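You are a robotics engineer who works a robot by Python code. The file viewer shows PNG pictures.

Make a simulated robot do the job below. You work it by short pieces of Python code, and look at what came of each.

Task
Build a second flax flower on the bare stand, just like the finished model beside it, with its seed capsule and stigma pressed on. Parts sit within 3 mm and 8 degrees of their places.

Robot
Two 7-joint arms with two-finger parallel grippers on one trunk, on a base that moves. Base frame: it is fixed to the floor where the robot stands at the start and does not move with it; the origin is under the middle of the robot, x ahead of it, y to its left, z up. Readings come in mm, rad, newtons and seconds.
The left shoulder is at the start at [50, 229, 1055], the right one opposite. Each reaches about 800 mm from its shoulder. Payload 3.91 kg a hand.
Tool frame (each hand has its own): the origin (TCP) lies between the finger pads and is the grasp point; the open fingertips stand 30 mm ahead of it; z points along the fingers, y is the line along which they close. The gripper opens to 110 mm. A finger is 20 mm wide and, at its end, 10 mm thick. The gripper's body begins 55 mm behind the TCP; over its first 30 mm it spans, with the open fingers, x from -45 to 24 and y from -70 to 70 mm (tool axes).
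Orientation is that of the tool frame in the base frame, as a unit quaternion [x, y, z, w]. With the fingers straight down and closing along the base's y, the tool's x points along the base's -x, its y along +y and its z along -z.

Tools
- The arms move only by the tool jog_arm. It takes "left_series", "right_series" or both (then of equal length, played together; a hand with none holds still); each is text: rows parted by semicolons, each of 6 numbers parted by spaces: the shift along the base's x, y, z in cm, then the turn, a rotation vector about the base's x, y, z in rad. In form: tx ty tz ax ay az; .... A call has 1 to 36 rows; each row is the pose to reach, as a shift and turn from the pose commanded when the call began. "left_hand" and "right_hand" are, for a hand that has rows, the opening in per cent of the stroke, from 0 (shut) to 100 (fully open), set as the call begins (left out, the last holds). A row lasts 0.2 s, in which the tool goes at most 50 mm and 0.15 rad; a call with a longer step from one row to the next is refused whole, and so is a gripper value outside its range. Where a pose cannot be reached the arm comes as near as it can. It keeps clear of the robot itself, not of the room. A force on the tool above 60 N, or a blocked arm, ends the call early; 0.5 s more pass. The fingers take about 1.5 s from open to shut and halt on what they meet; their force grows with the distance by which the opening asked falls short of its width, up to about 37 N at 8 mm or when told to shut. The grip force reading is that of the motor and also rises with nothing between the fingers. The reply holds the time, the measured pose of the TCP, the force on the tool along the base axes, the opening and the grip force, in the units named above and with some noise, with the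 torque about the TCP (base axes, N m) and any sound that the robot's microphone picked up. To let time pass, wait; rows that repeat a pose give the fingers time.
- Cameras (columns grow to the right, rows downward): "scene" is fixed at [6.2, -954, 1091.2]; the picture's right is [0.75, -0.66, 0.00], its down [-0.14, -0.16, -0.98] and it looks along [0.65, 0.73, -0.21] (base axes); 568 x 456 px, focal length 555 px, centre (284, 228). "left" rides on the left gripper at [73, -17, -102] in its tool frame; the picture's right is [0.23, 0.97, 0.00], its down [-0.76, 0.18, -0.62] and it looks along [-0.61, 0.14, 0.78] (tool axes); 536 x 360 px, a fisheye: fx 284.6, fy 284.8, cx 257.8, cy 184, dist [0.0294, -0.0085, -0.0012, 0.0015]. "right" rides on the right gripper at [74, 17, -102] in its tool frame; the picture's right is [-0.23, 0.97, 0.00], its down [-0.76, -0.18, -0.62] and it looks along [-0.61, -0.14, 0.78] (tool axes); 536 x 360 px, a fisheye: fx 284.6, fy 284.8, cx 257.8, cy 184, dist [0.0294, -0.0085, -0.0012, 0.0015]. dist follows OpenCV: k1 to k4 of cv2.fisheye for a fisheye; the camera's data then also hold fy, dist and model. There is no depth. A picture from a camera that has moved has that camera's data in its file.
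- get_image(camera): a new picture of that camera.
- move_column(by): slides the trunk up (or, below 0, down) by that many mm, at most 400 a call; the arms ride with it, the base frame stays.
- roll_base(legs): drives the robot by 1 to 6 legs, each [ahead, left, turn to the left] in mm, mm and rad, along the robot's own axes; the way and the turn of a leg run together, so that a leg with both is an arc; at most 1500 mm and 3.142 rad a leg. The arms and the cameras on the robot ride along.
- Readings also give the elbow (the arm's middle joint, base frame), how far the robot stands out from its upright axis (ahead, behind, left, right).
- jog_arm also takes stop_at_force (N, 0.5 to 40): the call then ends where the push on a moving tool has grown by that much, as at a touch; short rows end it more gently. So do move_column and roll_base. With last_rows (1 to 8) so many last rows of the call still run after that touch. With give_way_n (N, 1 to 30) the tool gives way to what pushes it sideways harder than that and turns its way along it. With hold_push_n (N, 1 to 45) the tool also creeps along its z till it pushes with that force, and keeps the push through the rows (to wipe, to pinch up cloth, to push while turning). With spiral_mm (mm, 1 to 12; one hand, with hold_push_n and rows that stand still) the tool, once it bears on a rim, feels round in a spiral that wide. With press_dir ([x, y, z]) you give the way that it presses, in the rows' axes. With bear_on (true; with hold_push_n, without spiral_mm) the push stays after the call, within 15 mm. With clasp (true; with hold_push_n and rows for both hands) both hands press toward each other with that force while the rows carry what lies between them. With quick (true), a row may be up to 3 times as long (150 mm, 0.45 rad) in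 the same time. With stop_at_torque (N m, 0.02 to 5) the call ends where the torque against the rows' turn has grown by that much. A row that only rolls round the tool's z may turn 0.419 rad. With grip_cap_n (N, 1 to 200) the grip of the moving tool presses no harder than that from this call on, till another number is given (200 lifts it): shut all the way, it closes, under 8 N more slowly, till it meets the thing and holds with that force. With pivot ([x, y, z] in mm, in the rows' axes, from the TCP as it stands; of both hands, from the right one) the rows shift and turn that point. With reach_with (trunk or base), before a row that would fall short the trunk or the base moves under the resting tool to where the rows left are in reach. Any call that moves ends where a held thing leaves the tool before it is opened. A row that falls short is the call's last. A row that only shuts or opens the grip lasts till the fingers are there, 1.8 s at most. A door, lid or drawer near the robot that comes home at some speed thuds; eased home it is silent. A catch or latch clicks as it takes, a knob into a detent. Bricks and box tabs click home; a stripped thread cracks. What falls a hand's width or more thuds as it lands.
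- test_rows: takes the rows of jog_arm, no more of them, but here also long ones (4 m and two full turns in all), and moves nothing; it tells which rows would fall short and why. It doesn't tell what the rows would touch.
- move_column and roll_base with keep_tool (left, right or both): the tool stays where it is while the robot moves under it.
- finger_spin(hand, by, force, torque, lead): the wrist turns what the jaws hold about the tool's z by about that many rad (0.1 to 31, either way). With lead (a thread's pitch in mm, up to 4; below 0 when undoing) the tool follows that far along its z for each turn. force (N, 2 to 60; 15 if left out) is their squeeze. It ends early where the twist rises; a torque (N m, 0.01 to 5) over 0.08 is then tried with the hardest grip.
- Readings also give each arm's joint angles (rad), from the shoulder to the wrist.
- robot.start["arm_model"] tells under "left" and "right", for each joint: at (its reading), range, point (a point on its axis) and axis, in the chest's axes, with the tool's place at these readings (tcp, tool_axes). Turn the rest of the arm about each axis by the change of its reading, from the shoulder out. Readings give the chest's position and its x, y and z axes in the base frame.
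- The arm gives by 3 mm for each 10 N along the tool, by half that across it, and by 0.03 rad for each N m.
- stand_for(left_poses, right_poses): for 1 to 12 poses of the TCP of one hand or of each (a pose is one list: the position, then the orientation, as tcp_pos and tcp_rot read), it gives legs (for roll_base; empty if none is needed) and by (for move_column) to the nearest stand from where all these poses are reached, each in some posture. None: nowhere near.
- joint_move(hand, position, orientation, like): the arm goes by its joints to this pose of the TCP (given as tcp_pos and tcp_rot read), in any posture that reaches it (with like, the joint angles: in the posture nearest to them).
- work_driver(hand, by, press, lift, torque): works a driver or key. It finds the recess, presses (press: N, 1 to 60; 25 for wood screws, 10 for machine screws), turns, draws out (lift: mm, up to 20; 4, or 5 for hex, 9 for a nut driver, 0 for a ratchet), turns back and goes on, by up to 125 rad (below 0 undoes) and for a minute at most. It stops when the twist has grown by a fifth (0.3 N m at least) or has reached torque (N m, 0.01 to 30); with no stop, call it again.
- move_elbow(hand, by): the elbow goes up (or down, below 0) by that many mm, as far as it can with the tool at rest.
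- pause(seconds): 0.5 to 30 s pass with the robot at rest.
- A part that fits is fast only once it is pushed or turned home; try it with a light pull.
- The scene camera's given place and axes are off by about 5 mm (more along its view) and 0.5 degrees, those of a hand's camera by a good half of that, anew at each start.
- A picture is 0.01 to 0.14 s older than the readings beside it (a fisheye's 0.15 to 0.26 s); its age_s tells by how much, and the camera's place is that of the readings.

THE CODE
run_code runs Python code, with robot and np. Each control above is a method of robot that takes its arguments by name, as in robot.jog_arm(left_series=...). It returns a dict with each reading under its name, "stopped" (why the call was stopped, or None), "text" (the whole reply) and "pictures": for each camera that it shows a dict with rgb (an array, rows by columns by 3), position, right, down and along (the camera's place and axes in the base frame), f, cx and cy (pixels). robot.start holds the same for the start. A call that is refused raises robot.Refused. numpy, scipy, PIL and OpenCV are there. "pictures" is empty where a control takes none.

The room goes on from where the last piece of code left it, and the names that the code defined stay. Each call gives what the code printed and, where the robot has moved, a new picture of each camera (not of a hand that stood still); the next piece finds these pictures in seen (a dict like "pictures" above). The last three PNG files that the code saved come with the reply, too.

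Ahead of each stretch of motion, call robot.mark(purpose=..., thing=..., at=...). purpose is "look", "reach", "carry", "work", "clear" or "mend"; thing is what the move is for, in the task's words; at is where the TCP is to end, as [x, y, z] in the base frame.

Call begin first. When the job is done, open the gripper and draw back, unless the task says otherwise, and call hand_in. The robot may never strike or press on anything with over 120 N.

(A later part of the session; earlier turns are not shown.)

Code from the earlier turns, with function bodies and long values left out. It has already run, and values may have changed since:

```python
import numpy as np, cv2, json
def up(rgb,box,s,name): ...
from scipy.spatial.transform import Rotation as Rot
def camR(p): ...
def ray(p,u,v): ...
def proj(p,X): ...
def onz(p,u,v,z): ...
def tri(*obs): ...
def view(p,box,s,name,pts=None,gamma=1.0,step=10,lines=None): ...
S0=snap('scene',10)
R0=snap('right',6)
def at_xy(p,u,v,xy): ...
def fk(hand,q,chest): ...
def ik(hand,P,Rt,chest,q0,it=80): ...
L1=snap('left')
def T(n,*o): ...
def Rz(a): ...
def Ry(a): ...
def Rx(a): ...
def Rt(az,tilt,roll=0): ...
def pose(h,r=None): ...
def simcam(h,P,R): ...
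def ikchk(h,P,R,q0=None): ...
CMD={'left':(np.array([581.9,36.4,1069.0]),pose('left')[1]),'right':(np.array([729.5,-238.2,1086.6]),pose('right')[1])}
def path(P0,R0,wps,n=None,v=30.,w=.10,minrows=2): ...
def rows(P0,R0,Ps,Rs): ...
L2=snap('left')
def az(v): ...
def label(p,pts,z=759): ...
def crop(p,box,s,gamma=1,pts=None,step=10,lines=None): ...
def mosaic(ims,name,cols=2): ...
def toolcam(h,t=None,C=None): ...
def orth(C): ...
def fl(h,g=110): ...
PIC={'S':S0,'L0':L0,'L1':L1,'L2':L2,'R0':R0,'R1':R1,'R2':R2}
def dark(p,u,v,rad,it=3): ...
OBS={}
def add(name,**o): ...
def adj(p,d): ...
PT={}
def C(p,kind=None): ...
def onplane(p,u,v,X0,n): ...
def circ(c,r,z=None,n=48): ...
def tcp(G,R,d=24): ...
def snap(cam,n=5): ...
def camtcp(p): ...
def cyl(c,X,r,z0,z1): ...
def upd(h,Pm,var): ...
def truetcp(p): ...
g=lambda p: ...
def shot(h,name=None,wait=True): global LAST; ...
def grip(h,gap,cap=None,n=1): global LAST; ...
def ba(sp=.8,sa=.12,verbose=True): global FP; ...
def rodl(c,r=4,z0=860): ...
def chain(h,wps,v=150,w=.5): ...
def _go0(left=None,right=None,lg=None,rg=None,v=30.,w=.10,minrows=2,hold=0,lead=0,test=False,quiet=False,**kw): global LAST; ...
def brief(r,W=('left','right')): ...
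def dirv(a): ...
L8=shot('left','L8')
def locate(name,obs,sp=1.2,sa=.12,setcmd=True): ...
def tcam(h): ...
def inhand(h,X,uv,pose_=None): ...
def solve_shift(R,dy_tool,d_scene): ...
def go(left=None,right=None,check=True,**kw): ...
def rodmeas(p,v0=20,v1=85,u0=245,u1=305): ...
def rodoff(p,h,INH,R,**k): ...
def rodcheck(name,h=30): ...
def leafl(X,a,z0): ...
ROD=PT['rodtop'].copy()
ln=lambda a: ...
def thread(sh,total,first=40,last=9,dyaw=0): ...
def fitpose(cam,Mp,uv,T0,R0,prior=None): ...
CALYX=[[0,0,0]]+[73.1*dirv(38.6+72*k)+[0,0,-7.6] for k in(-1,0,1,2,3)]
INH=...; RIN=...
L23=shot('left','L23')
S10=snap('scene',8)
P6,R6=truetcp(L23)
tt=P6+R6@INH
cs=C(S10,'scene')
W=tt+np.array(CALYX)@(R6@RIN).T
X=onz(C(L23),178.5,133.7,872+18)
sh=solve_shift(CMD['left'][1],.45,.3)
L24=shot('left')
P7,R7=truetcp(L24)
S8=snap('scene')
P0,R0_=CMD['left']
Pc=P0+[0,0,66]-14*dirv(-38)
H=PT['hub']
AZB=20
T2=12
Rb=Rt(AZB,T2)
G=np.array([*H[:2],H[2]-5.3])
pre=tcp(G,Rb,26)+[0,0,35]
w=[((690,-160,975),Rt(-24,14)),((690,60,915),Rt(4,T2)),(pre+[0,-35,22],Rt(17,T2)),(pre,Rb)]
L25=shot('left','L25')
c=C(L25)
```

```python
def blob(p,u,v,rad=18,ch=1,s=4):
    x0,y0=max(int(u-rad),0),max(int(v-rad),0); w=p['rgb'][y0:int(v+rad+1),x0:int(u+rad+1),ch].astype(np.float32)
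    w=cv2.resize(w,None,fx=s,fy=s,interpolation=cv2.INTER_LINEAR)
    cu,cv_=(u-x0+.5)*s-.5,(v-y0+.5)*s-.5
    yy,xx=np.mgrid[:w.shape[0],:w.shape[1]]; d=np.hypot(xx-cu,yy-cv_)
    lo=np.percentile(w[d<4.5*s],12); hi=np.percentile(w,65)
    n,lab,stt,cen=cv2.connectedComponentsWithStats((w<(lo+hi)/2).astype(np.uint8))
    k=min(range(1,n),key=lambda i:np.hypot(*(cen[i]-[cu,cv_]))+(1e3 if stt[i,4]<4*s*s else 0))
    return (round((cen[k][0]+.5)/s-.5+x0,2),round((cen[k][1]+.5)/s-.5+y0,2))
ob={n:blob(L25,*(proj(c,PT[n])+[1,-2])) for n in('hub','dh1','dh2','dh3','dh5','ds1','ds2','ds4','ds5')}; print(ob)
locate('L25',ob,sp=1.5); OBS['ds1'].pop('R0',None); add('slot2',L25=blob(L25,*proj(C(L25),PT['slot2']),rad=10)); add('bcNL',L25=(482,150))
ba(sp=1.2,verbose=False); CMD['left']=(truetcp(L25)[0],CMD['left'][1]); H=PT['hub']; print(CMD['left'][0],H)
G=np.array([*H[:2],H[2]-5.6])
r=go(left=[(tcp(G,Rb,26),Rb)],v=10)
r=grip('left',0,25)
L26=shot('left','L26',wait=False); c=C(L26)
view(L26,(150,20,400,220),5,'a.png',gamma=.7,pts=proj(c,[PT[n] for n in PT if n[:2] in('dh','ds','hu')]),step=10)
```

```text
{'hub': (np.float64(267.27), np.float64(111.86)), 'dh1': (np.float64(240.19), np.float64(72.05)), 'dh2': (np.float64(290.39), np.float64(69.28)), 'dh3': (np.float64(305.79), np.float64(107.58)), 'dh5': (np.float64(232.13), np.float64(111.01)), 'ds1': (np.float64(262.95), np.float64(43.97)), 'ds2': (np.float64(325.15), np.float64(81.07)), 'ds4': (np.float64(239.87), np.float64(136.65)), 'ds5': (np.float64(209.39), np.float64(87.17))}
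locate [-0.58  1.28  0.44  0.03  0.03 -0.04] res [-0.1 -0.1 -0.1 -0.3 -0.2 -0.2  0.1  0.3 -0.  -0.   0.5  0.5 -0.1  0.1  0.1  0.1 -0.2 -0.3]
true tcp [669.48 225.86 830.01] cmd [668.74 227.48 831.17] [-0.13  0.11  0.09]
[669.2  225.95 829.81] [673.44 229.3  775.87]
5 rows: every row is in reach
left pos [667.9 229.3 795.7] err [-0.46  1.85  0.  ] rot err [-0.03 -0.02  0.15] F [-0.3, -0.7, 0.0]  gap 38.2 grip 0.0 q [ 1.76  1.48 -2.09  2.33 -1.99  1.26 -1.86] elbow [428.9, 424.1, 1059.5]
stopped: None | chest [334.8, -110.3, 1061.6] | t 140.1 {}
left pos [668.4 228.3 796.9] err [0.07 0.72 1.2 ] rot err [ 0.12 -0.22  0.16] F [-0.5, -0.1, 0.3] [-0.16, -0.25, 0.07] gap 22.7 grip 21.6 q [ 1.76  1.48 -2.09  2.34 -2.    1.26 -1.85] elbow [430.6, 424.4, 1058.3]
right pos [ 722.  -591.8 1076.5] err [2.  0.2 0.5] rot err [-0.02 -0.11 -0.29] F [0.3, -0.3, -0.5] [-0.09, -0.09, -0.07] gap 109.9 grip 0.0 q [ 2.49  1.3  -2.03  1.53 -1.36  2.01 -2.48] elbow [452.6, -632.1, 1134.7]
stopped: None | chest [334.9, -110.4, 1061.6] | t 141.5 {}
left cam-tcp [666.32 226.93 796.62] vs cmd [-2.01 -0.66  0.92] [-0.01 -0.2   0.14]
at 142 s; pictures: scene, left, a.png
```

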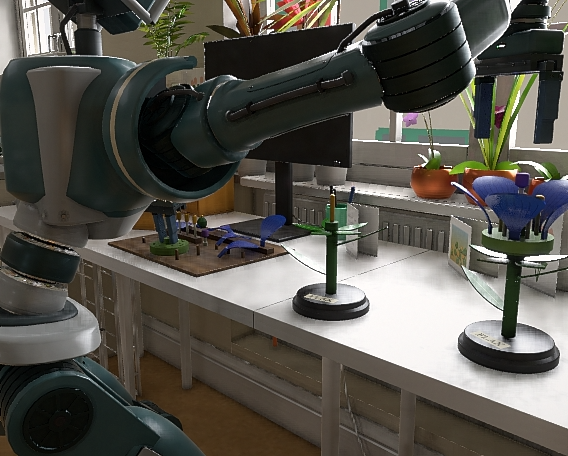

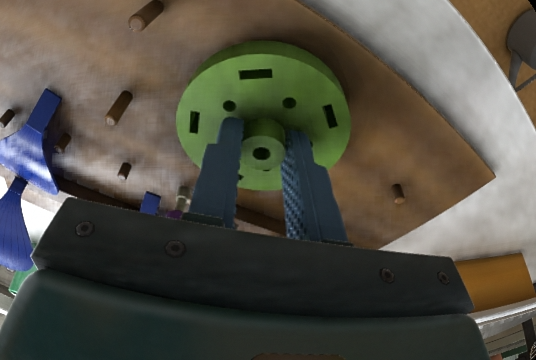

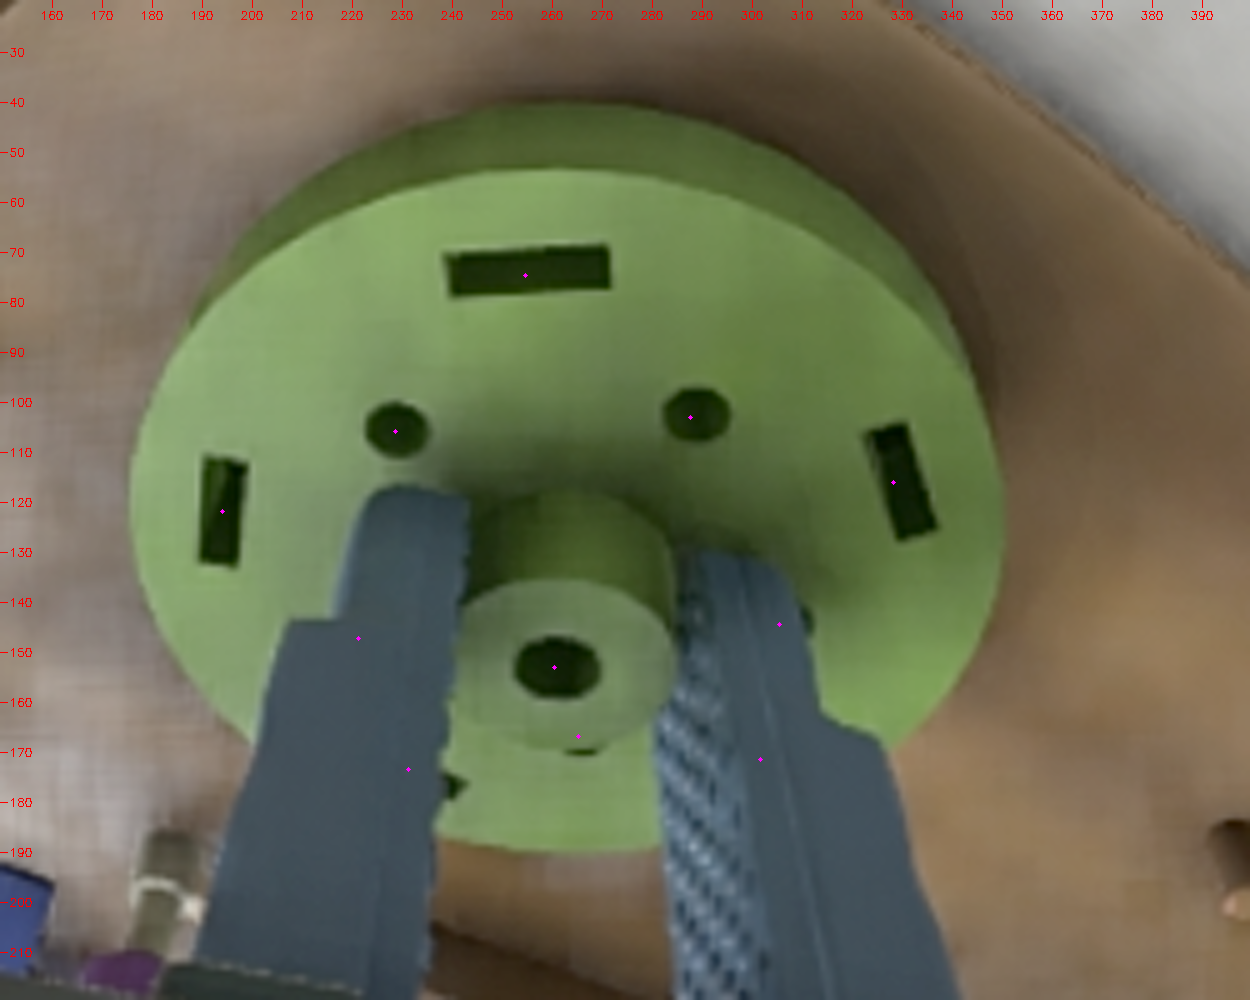

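```python
DISC={'hub':np.zeros(3)}
for n,k in zip(('dh4','dh3','dh2','dh1','dh5'),range(5)): DISC[n]=25*dirv(38.7+72*k)+[0,0,-14]
for n,k in zip(('ds4','ds3','ds2','ds1','ds5'),range(5)): DISC[n]=37*dirv(2.7+72*k)+[0,0,-14]
print({n:(PT[n]-H-DISC[n]).round(1).tolist() for n in DISC})
P0,R0_=CMD['left']
def discfit(p,guess):
    ns=('hub','dh1','dh2','ds1','ds2','ds5'); uv=[blob(p,*guess[n],rad=22) for n in ns]
    return fitpose(tcam('left'),[DISC[n] for n in ns],uv,R0_.T@(H-P0),R0_.T,prior=[2,2,2,3,3,5])
gs={n:proj(c,PT[n]) for n in DISC}
INH,RIN=discfit(L26,gs)
rv=Rot.from_matrix(R0_@RIN).as_rotvec(degrees=True); print(INH,rv)
azs=AZB+(51.8-72-38.7-rv[2]); Rs=Rt(azs,T2); P=ROD+[0,0,34+11]-Rs@INH; print(azs)
robot.mark(purpose="carry",thing="receptacle disc onto the rod",at=list(P-[0,0,59]))
r=go(left=[(P0+[0,0,36],R0_)],v=10,stop_at_force=10)
assert not r['stopped']
Pb0,Rb0=P0,R0_
w=[(P0+[5,-30,125],Rt(AZB-4,T2)),((705,-40,1000),Rt(-15,T2)),(P+[0,70,8],Rt(azs+5,T2)),(P,Rs)]
r=go(left=w,v=28)
L27=shot('left','L27'); S10=snap('scene',8); c=C(L27); cs=C(S10,'scene')
INH,RIN=discfit(L27,gs); P6,R6=truetcp(L27); tt=P6+R6@INH; print(INH,'top',tt,'rod-tube',ROD-tt,'by cmd',ROD-(CMD['left'][0]+CMD['left'][1]@INH),Rot.from_matrix(R6@RIN).as_rotvec(degrees=True))
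view(L27,(130,0,410,230),5,'a.png',gamma=.7,lines=rodl(c,z0=891),pts=proj(c,[PT['lab1'],PT['lab2'],PT['lab3'],PT['lab4']]),step=20)
mosaic([crop(S10,(298,165,366,205),20,gamma=.6,step=2),crop(S10,(298,165,366,205),20,gamma=.6,step=2,lines=cyl(cs,tt,47,tt[2]-34,tt[2]-14))],'b.png',1)
```

```text
{'hub': [0.0, 0.0, 0.0], 'dh4': [0.0, 0.0, 0.1], 'dh3': [0.2, 0.0, 0.1], 'dh2': [-0.1, -0.3, 0.8], 'dh1': [0.0, 0.1, 0.0], 'dh5': [-0.1, 0.0, 0.1], 'ds4': [-0.0, 0.0, 0.1], 'ds3': [-0.1, 0.2, 0.0], 'ds2': [-0.4, -0.7, 1.0], 'ds1': [-0.1, 0.1, 0.7], 'ds5': [-0.3, -0.0, 0.1]}
fit [-1.9   0.31  1.26 -0.15 -0.16  0.4 ] res [  0.1   0.3  -7.  -10.1   6.6 -12.1  -0.1   0.6  -0.6   0.9   0.5   0.7]
[-3.05  0.17 21.78] [ 0.27 -0.07 -0.36]
-38.54420773951049
5 rows: every row is in reach
left pos [667.9 228.4 832.6] err [-0.43  0.82  0.9 ] rot err [ 0.21 -0.09  0.17] F [0.5, 0.8, -1.7]  gap 22.7 grip 21.9 q [ 1.82  1.51 -2.    2.37 -1.9   1.36 -1.89] elbow [421.1, 423.4, 1063.4]
stopped: None | chest [334.9, -110.2, 1061.6] | t 143.3 {}
25 rows: every row is in reach
left pos [ 702.  -282.1 1005.8] err [1.02 0.22 0.93] rot err [ 0.03 -0.42  0.03] F [-0.8, -0.4, -1.9]  gap 22.7 grip 21.8 q [ 2.02 -0.18 -1.59  1.41 -1.29  1.42 -2.22] elbow [656.5, 41.1, 1188.9]
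stopped: None | chest [334.9, -110.3, 1059.6] | t 148.7 {}
left cam-tcp [ 700.19 -282.15 1006.01] vs cmd [-0.8   0.17  1.14] [ 0.08 -0.36 -0.04]
fit [-1.68  0.44  1.2   0.05  0.61  0.13] res [ 0.3  0.  -7.1 -9.9  0.2 -0.2  0.2  0.2 -0.1  0.4  0.4  0.7]
[-2.83  0.31 21.72] top [ 706.2  -286.43  985.39] rod-tube [  0.77  -0.44 -46.19] by cmd [  0.1   -0.25 -45.01] [  0.34   0.35 -58.72]
at 149 s; pictures: scene, left, a.png, b.png
```

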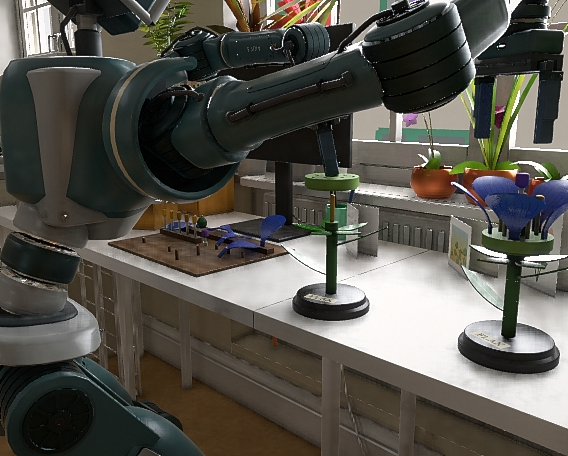

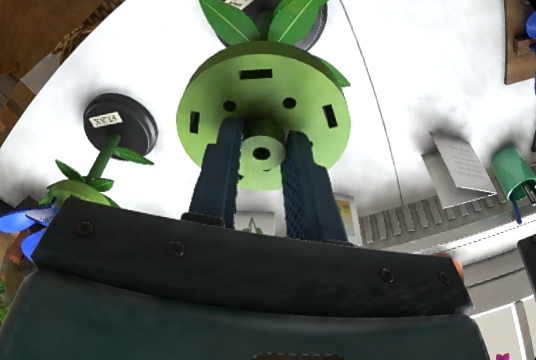

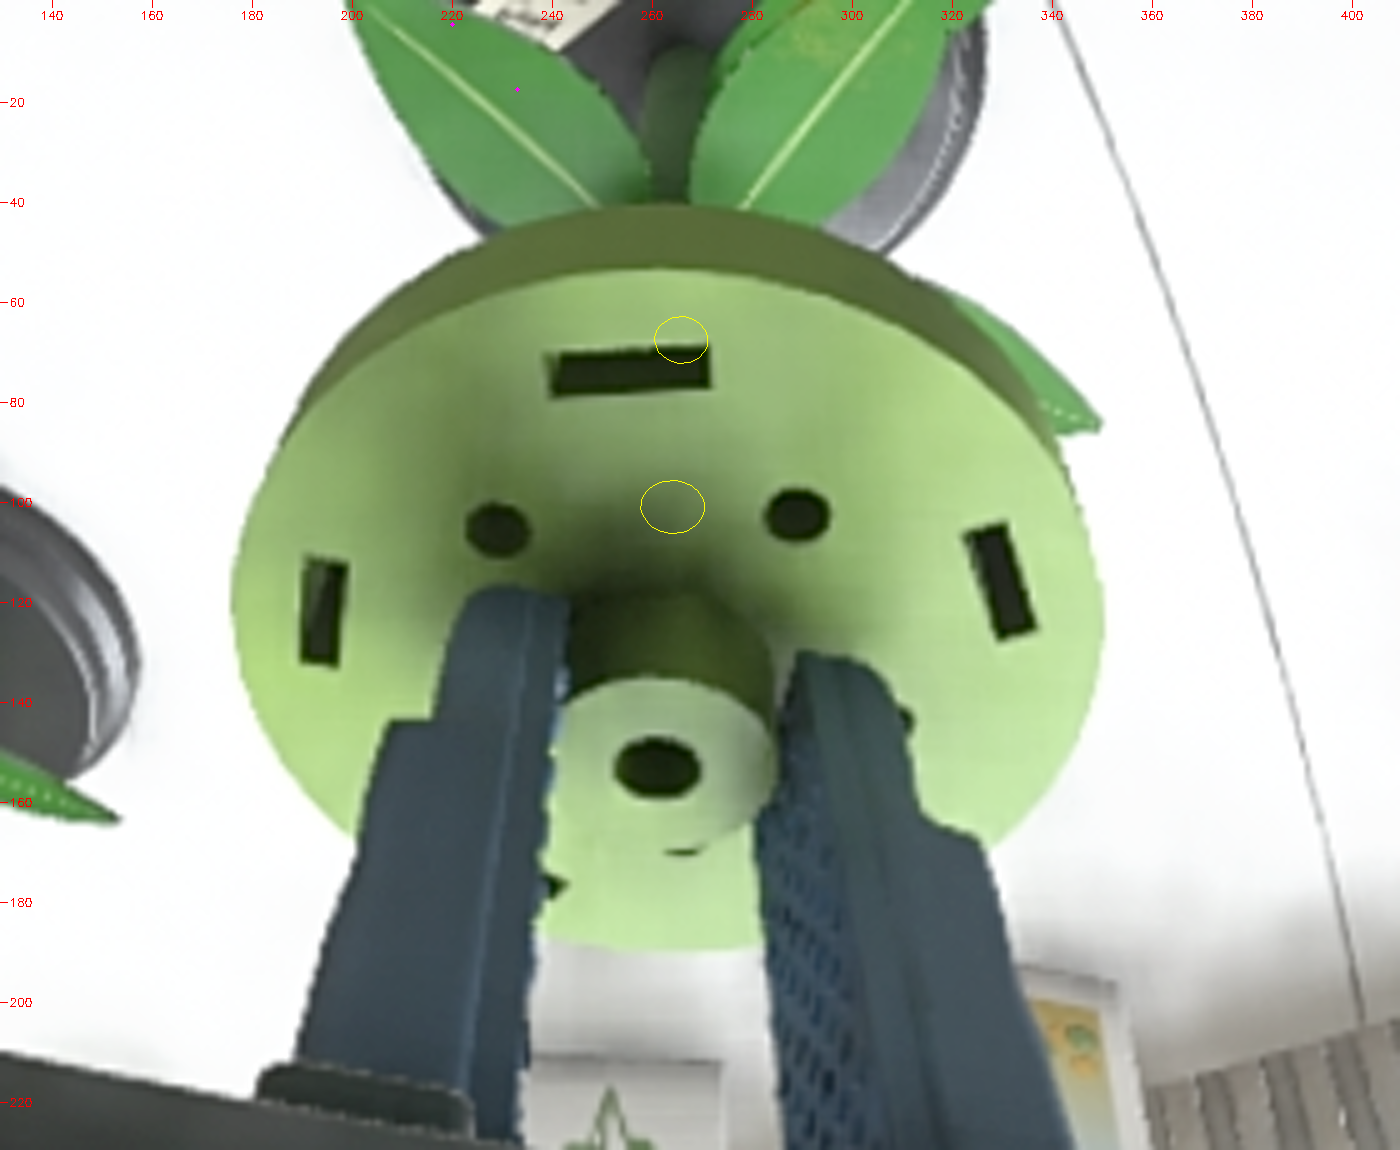

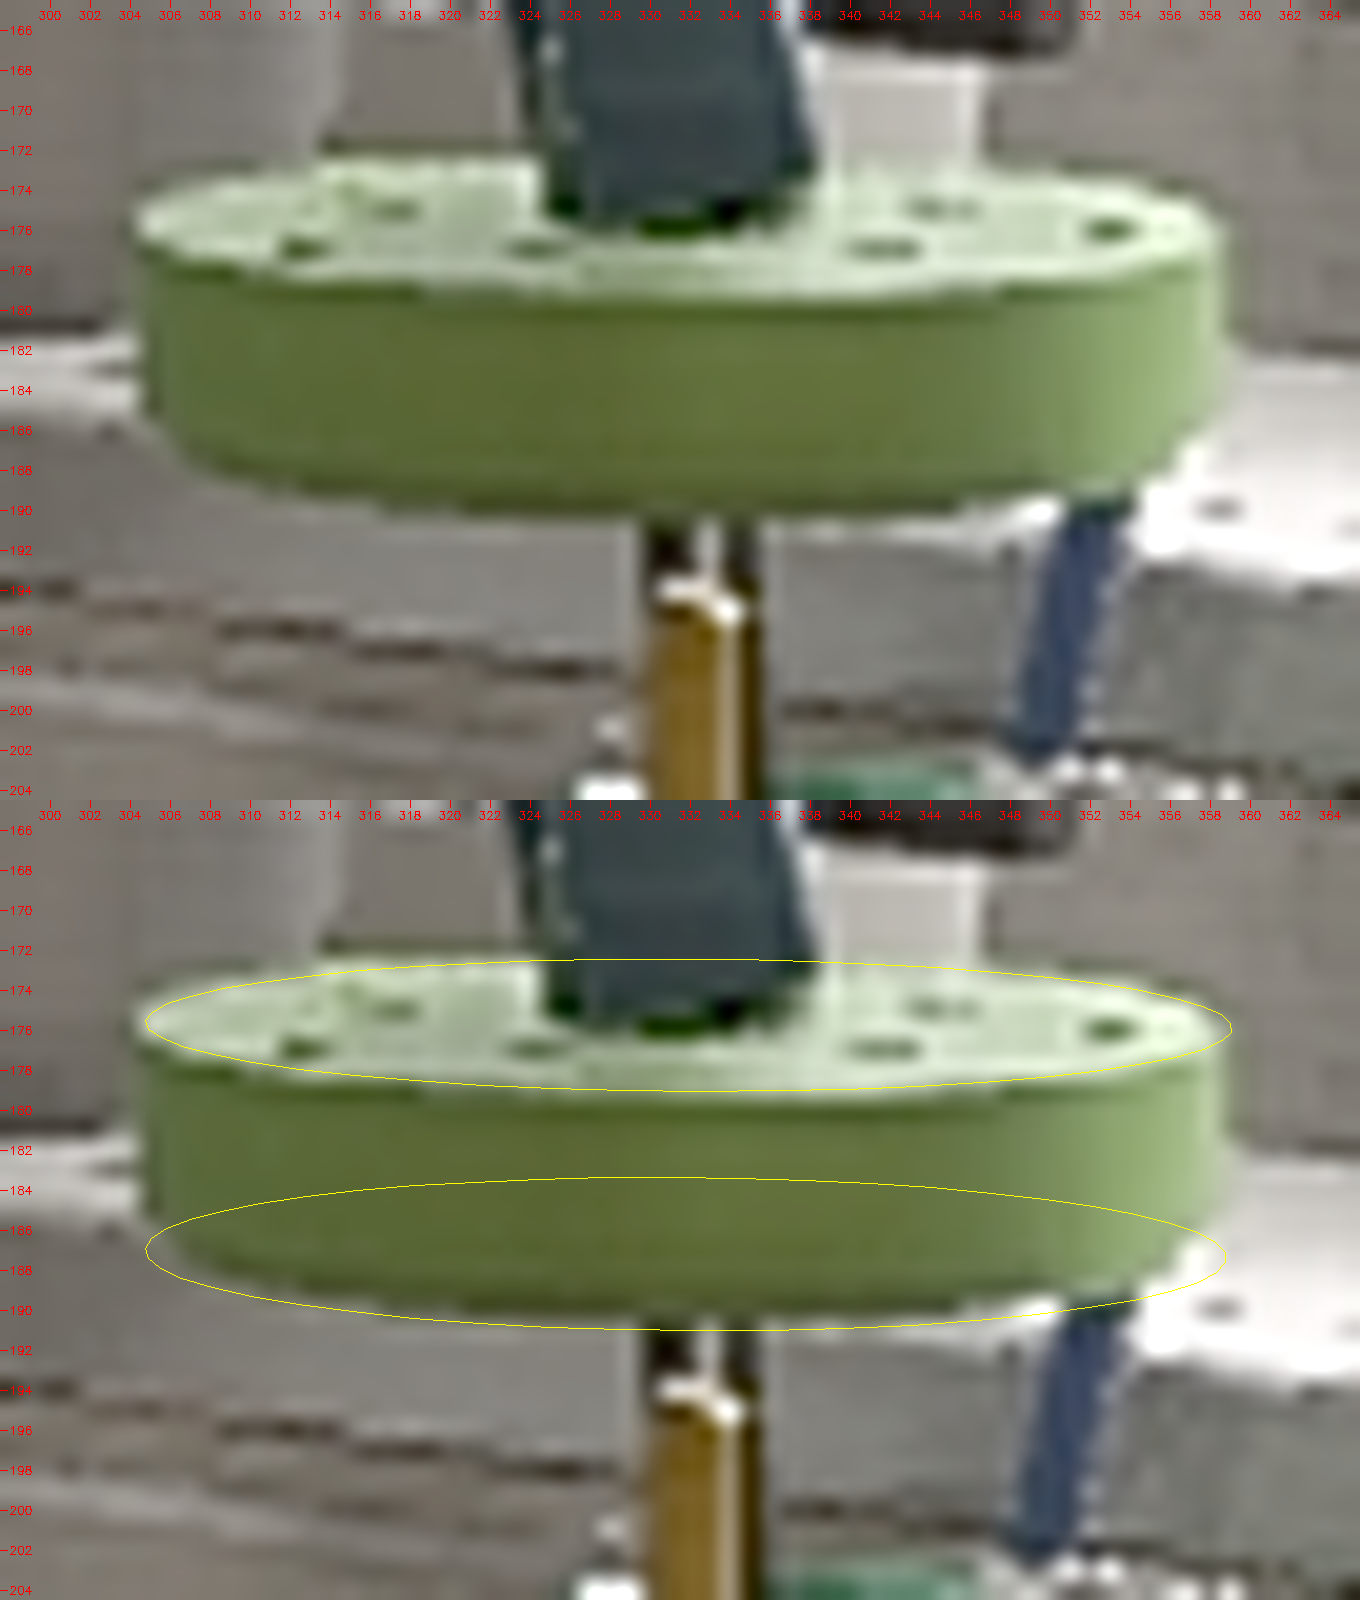

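```python
cen=np.r_[ROD[:2],891.]
sp=np.array([[12,-17],[25,-16.3],[40,-14.5],[55,-11.7],[73.1,-7.6]])
view(L27,(190,0,370,100),8,'a.png',gamma=.6,lines=[proj(c,[cen+r_*dirv(a)+[0,0,z] for r_,z in sp]) for a in(51.8,123.8,195.8)]+[proj(c,circ(PT['rodfoot'],9.7)),proj(c,circ(PT['rodfoot'],60))])
```

```text
at 149 s; pictures: a.png
```

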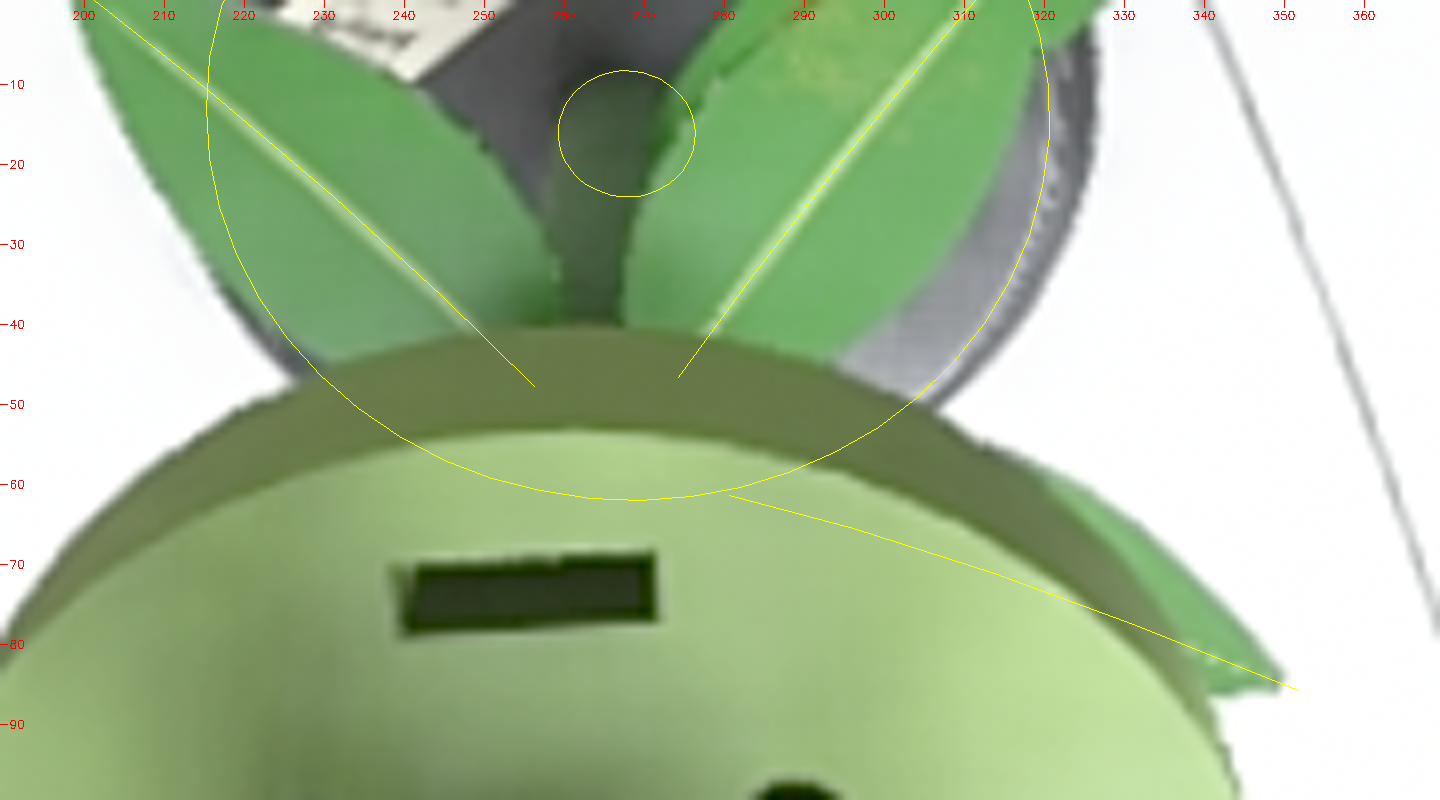

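```python
sh=solve_shift(CMD['left'][1],-.35,.85); print(sh)
r=thread(sh,985.2-925,first=53,last=12)
L28=shot('left'); P7,R7=truetcp(L28); print('top',P7+R7@INH); S8=snap('scene')
mosaic([crop(L28,(150,20,400,220),4,gamma=.6,step=20),crop(S8,(270,170,410,325),6,gamma=.6)],'b.png')
```

```text
[ 0.42 -0.78  0.  ]
13 rows: every row is in reach
left pos [ 702.  -284.1  956.3] err [0. 0. 0.] rot err [0. 0. 0.] F [2.8, -2.3, -1.7]  gap 22.7 grip 22.0 q [ 1.95 -0.19 -1.66  1.47 -1.37  1.34 -2.17] elbow [663.1, 44.2, 1166.4]
stopped: stopped in row 13 (left hand): the force on the tool changed by as much as was asked; the commanded pose now lies on the row's line, as far along as the tool got | chest [335.0, -110.2, 1059.6] | t 152.4 {}
cmd now [ 701.4  -283.1   956.26]
left cam-tcp [ 701.38 -283.52  956.09] vs cmd [-0.02 -0.42 -0.17] [-0.04 -0.42 -0.03]
top [ 707.42 -287.83  935.48]
at 153 s; pictures: scene, left, b.png
```

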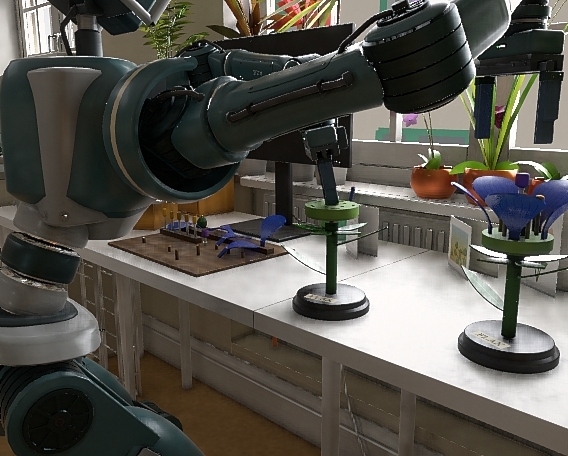

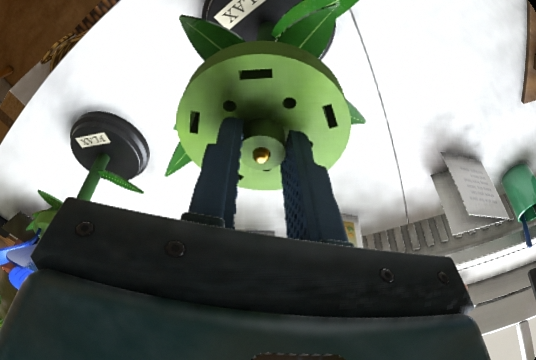

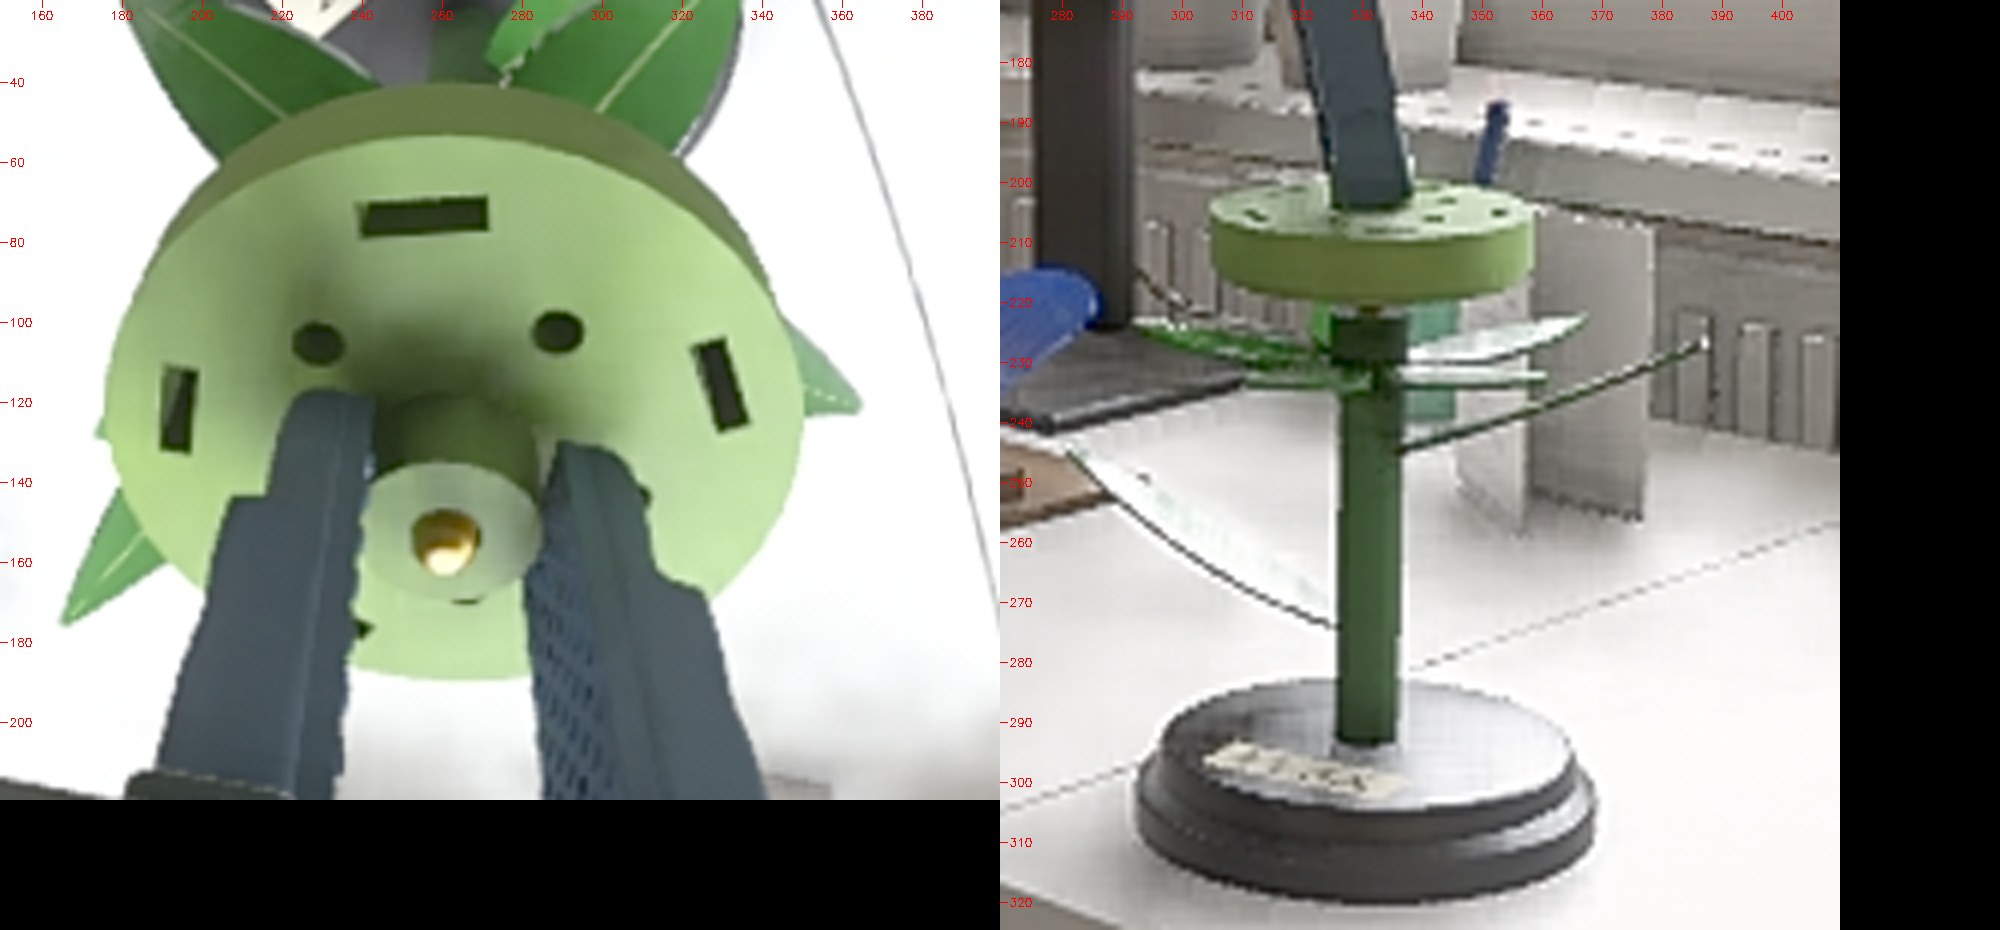

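```python
P0,R0_=CMD['left']
r=go(left=[(P0+[.5,-.4,-3],R0_),(P0+[.5,-.4,-15],R0_)],v=1.8,stop_at_force=5.5)
L28=shot('left'); P7,R7=truetcp(L28); print('top',P7+R7@INH); S8=snap('scene'); cs=C(S8,'scene')
mosaic([crop(L28,(150,20,400,220),3,gamma=.6,step=20),crop(S8,(285,190,395,260),9,gamma=.6,lines=[proj(cs,circ(ROD,47,910.5))])],'b.png')
```

```text
11 rows: every row is in reach
left pos [ 701.1 -283.2  945.1] err [0. 0. 0.] rot err [0. 0. 0.] F [-0.3, -1.6, 0.4]  gap 22.7 grip 21.8 q [ 1.93 -0.19 -1.68  1.48 -1.38  1.32 -2.15] elbow [667.6, 44.1, 1164.6]
stopped: stopped in row 11 (left hand): the force on the tool changed by as much as was asked; the commanded pose now lies on the row's line, as far along as the tool got | chest [334.7, -110.0, 1059.6] | t 155.7 {}
cmd now [ 701.9  -283.5   945.09]
left cam-tcp [ 703.24 -283.34  945.91] vs cmd [1.34 0.17 0.82] [ 0.02 -0.12 -0.03]
top [ 709.17 -287.63  925.26]
at 156 s; pictures: scene, left, b.png
```

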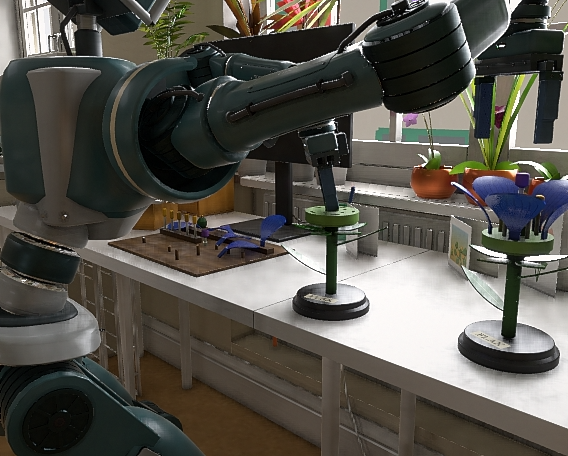

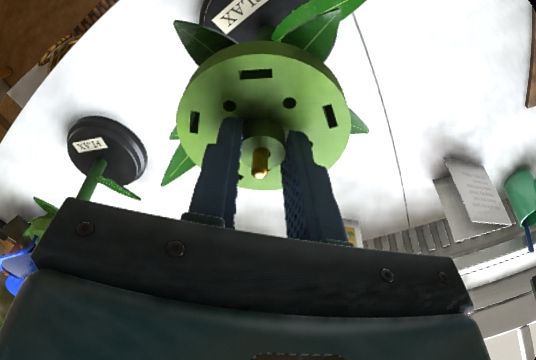

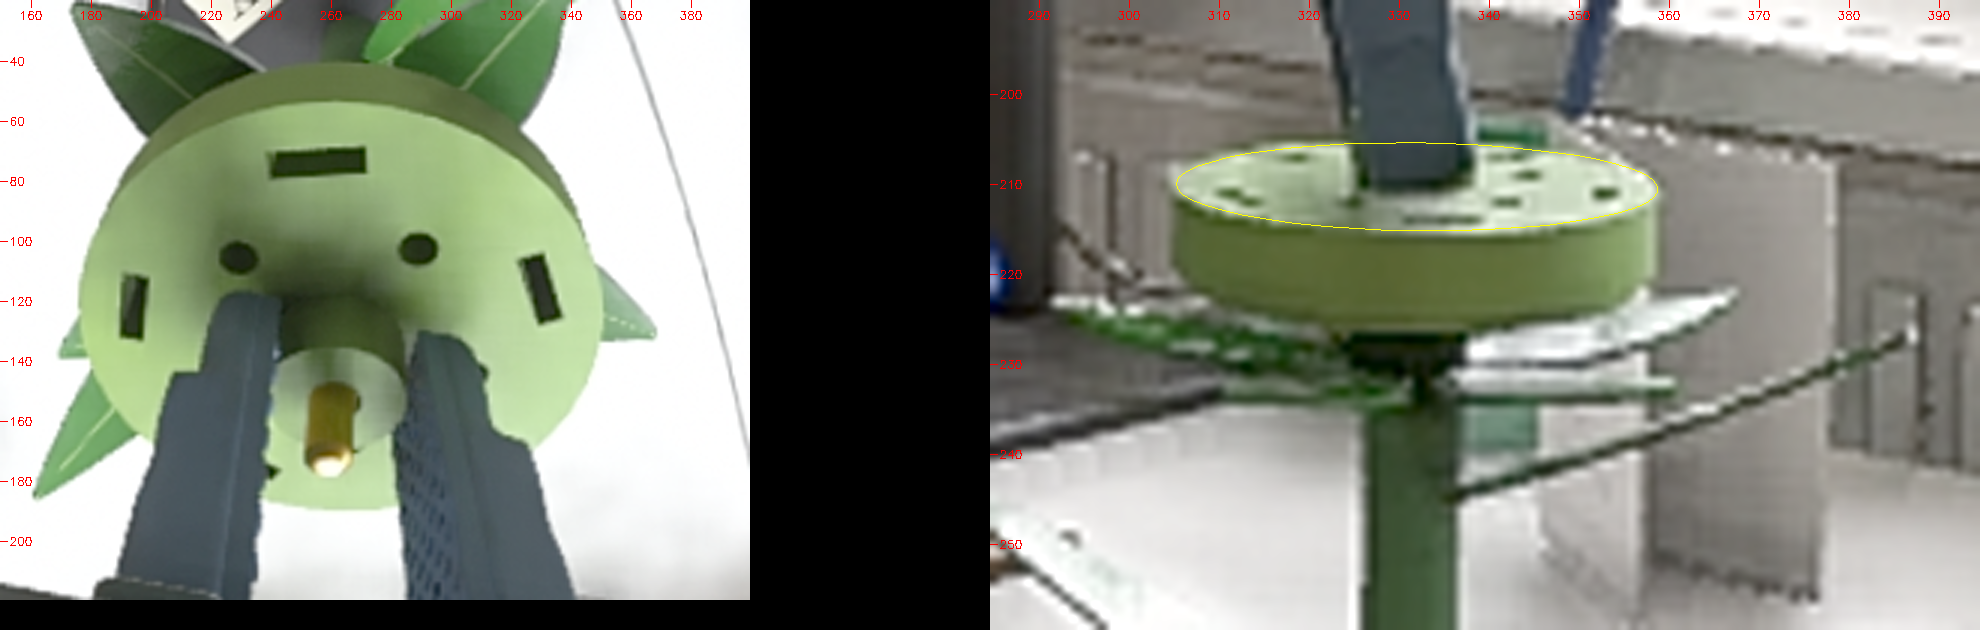

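```python
DISCP=np.r_[ROD[:2],924.3]
Sc=C(S0); c1=C(L1); c0=C(R0); c2=C(L2)
print('box bottom corners',onz(Sc,153,229,733),onz(c0,519.5,168.5,733),onz(c1,436,195,733),onz(c2,464.5,162.5,733),onz(c2,434,222,733))
print('lid corner',tri((Sc,160,201),(c1,440.5,216),(c2,471,207),(c0,528,191)))
print('lid far corner',onz(Sc,191,187,805))
print('monitor',onz(c2,173,155,738),onz(c2,341,200,738))
print('screen bottom right',at_xy(Sc,351,167,(1040,20)),'left',at_xy(Sc,207,155,(1020,530)))
print('capsule',tri((Sc,201.5,222),(c0,489,208),(C(L13:=PIC['L13']),354,176),(C(L8),8,118)))
view(S0,(130,170,260,250),11,'a.png',gamma=.6)
view(PIC['L13'],(220,120,480,240),6,'b.png',gamma=.6)
view(L8,(0,10,110,160),9,'c.png',gamma=.6)
```

```text
box bottom corners [786.46 522.3  733.  ] [783.04 502.96 733.  ] [783.15 501.67 733.  ] [778.89 500.95 733.  ] [917.13 598.34 733.  ]
lid corner (array([771.37, 446.11, 827.05]), array([0.81, 0.97, 2.11, 0.86]))
lid far corner [1079.03  770.54  805.  ]
monitor [947.33 134.64 738.  ] [933.26 383.93 738.  ]
screen bottom right [1066.69  -10.05  938.36] left [1001.17  542.54  939.12]
capsule (array([883.18, 406.27, 757.85]), array([0.18, 0.95, 0.83, 1.63]))
at 156 s; pictures: a.png, b.png, c.png
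```

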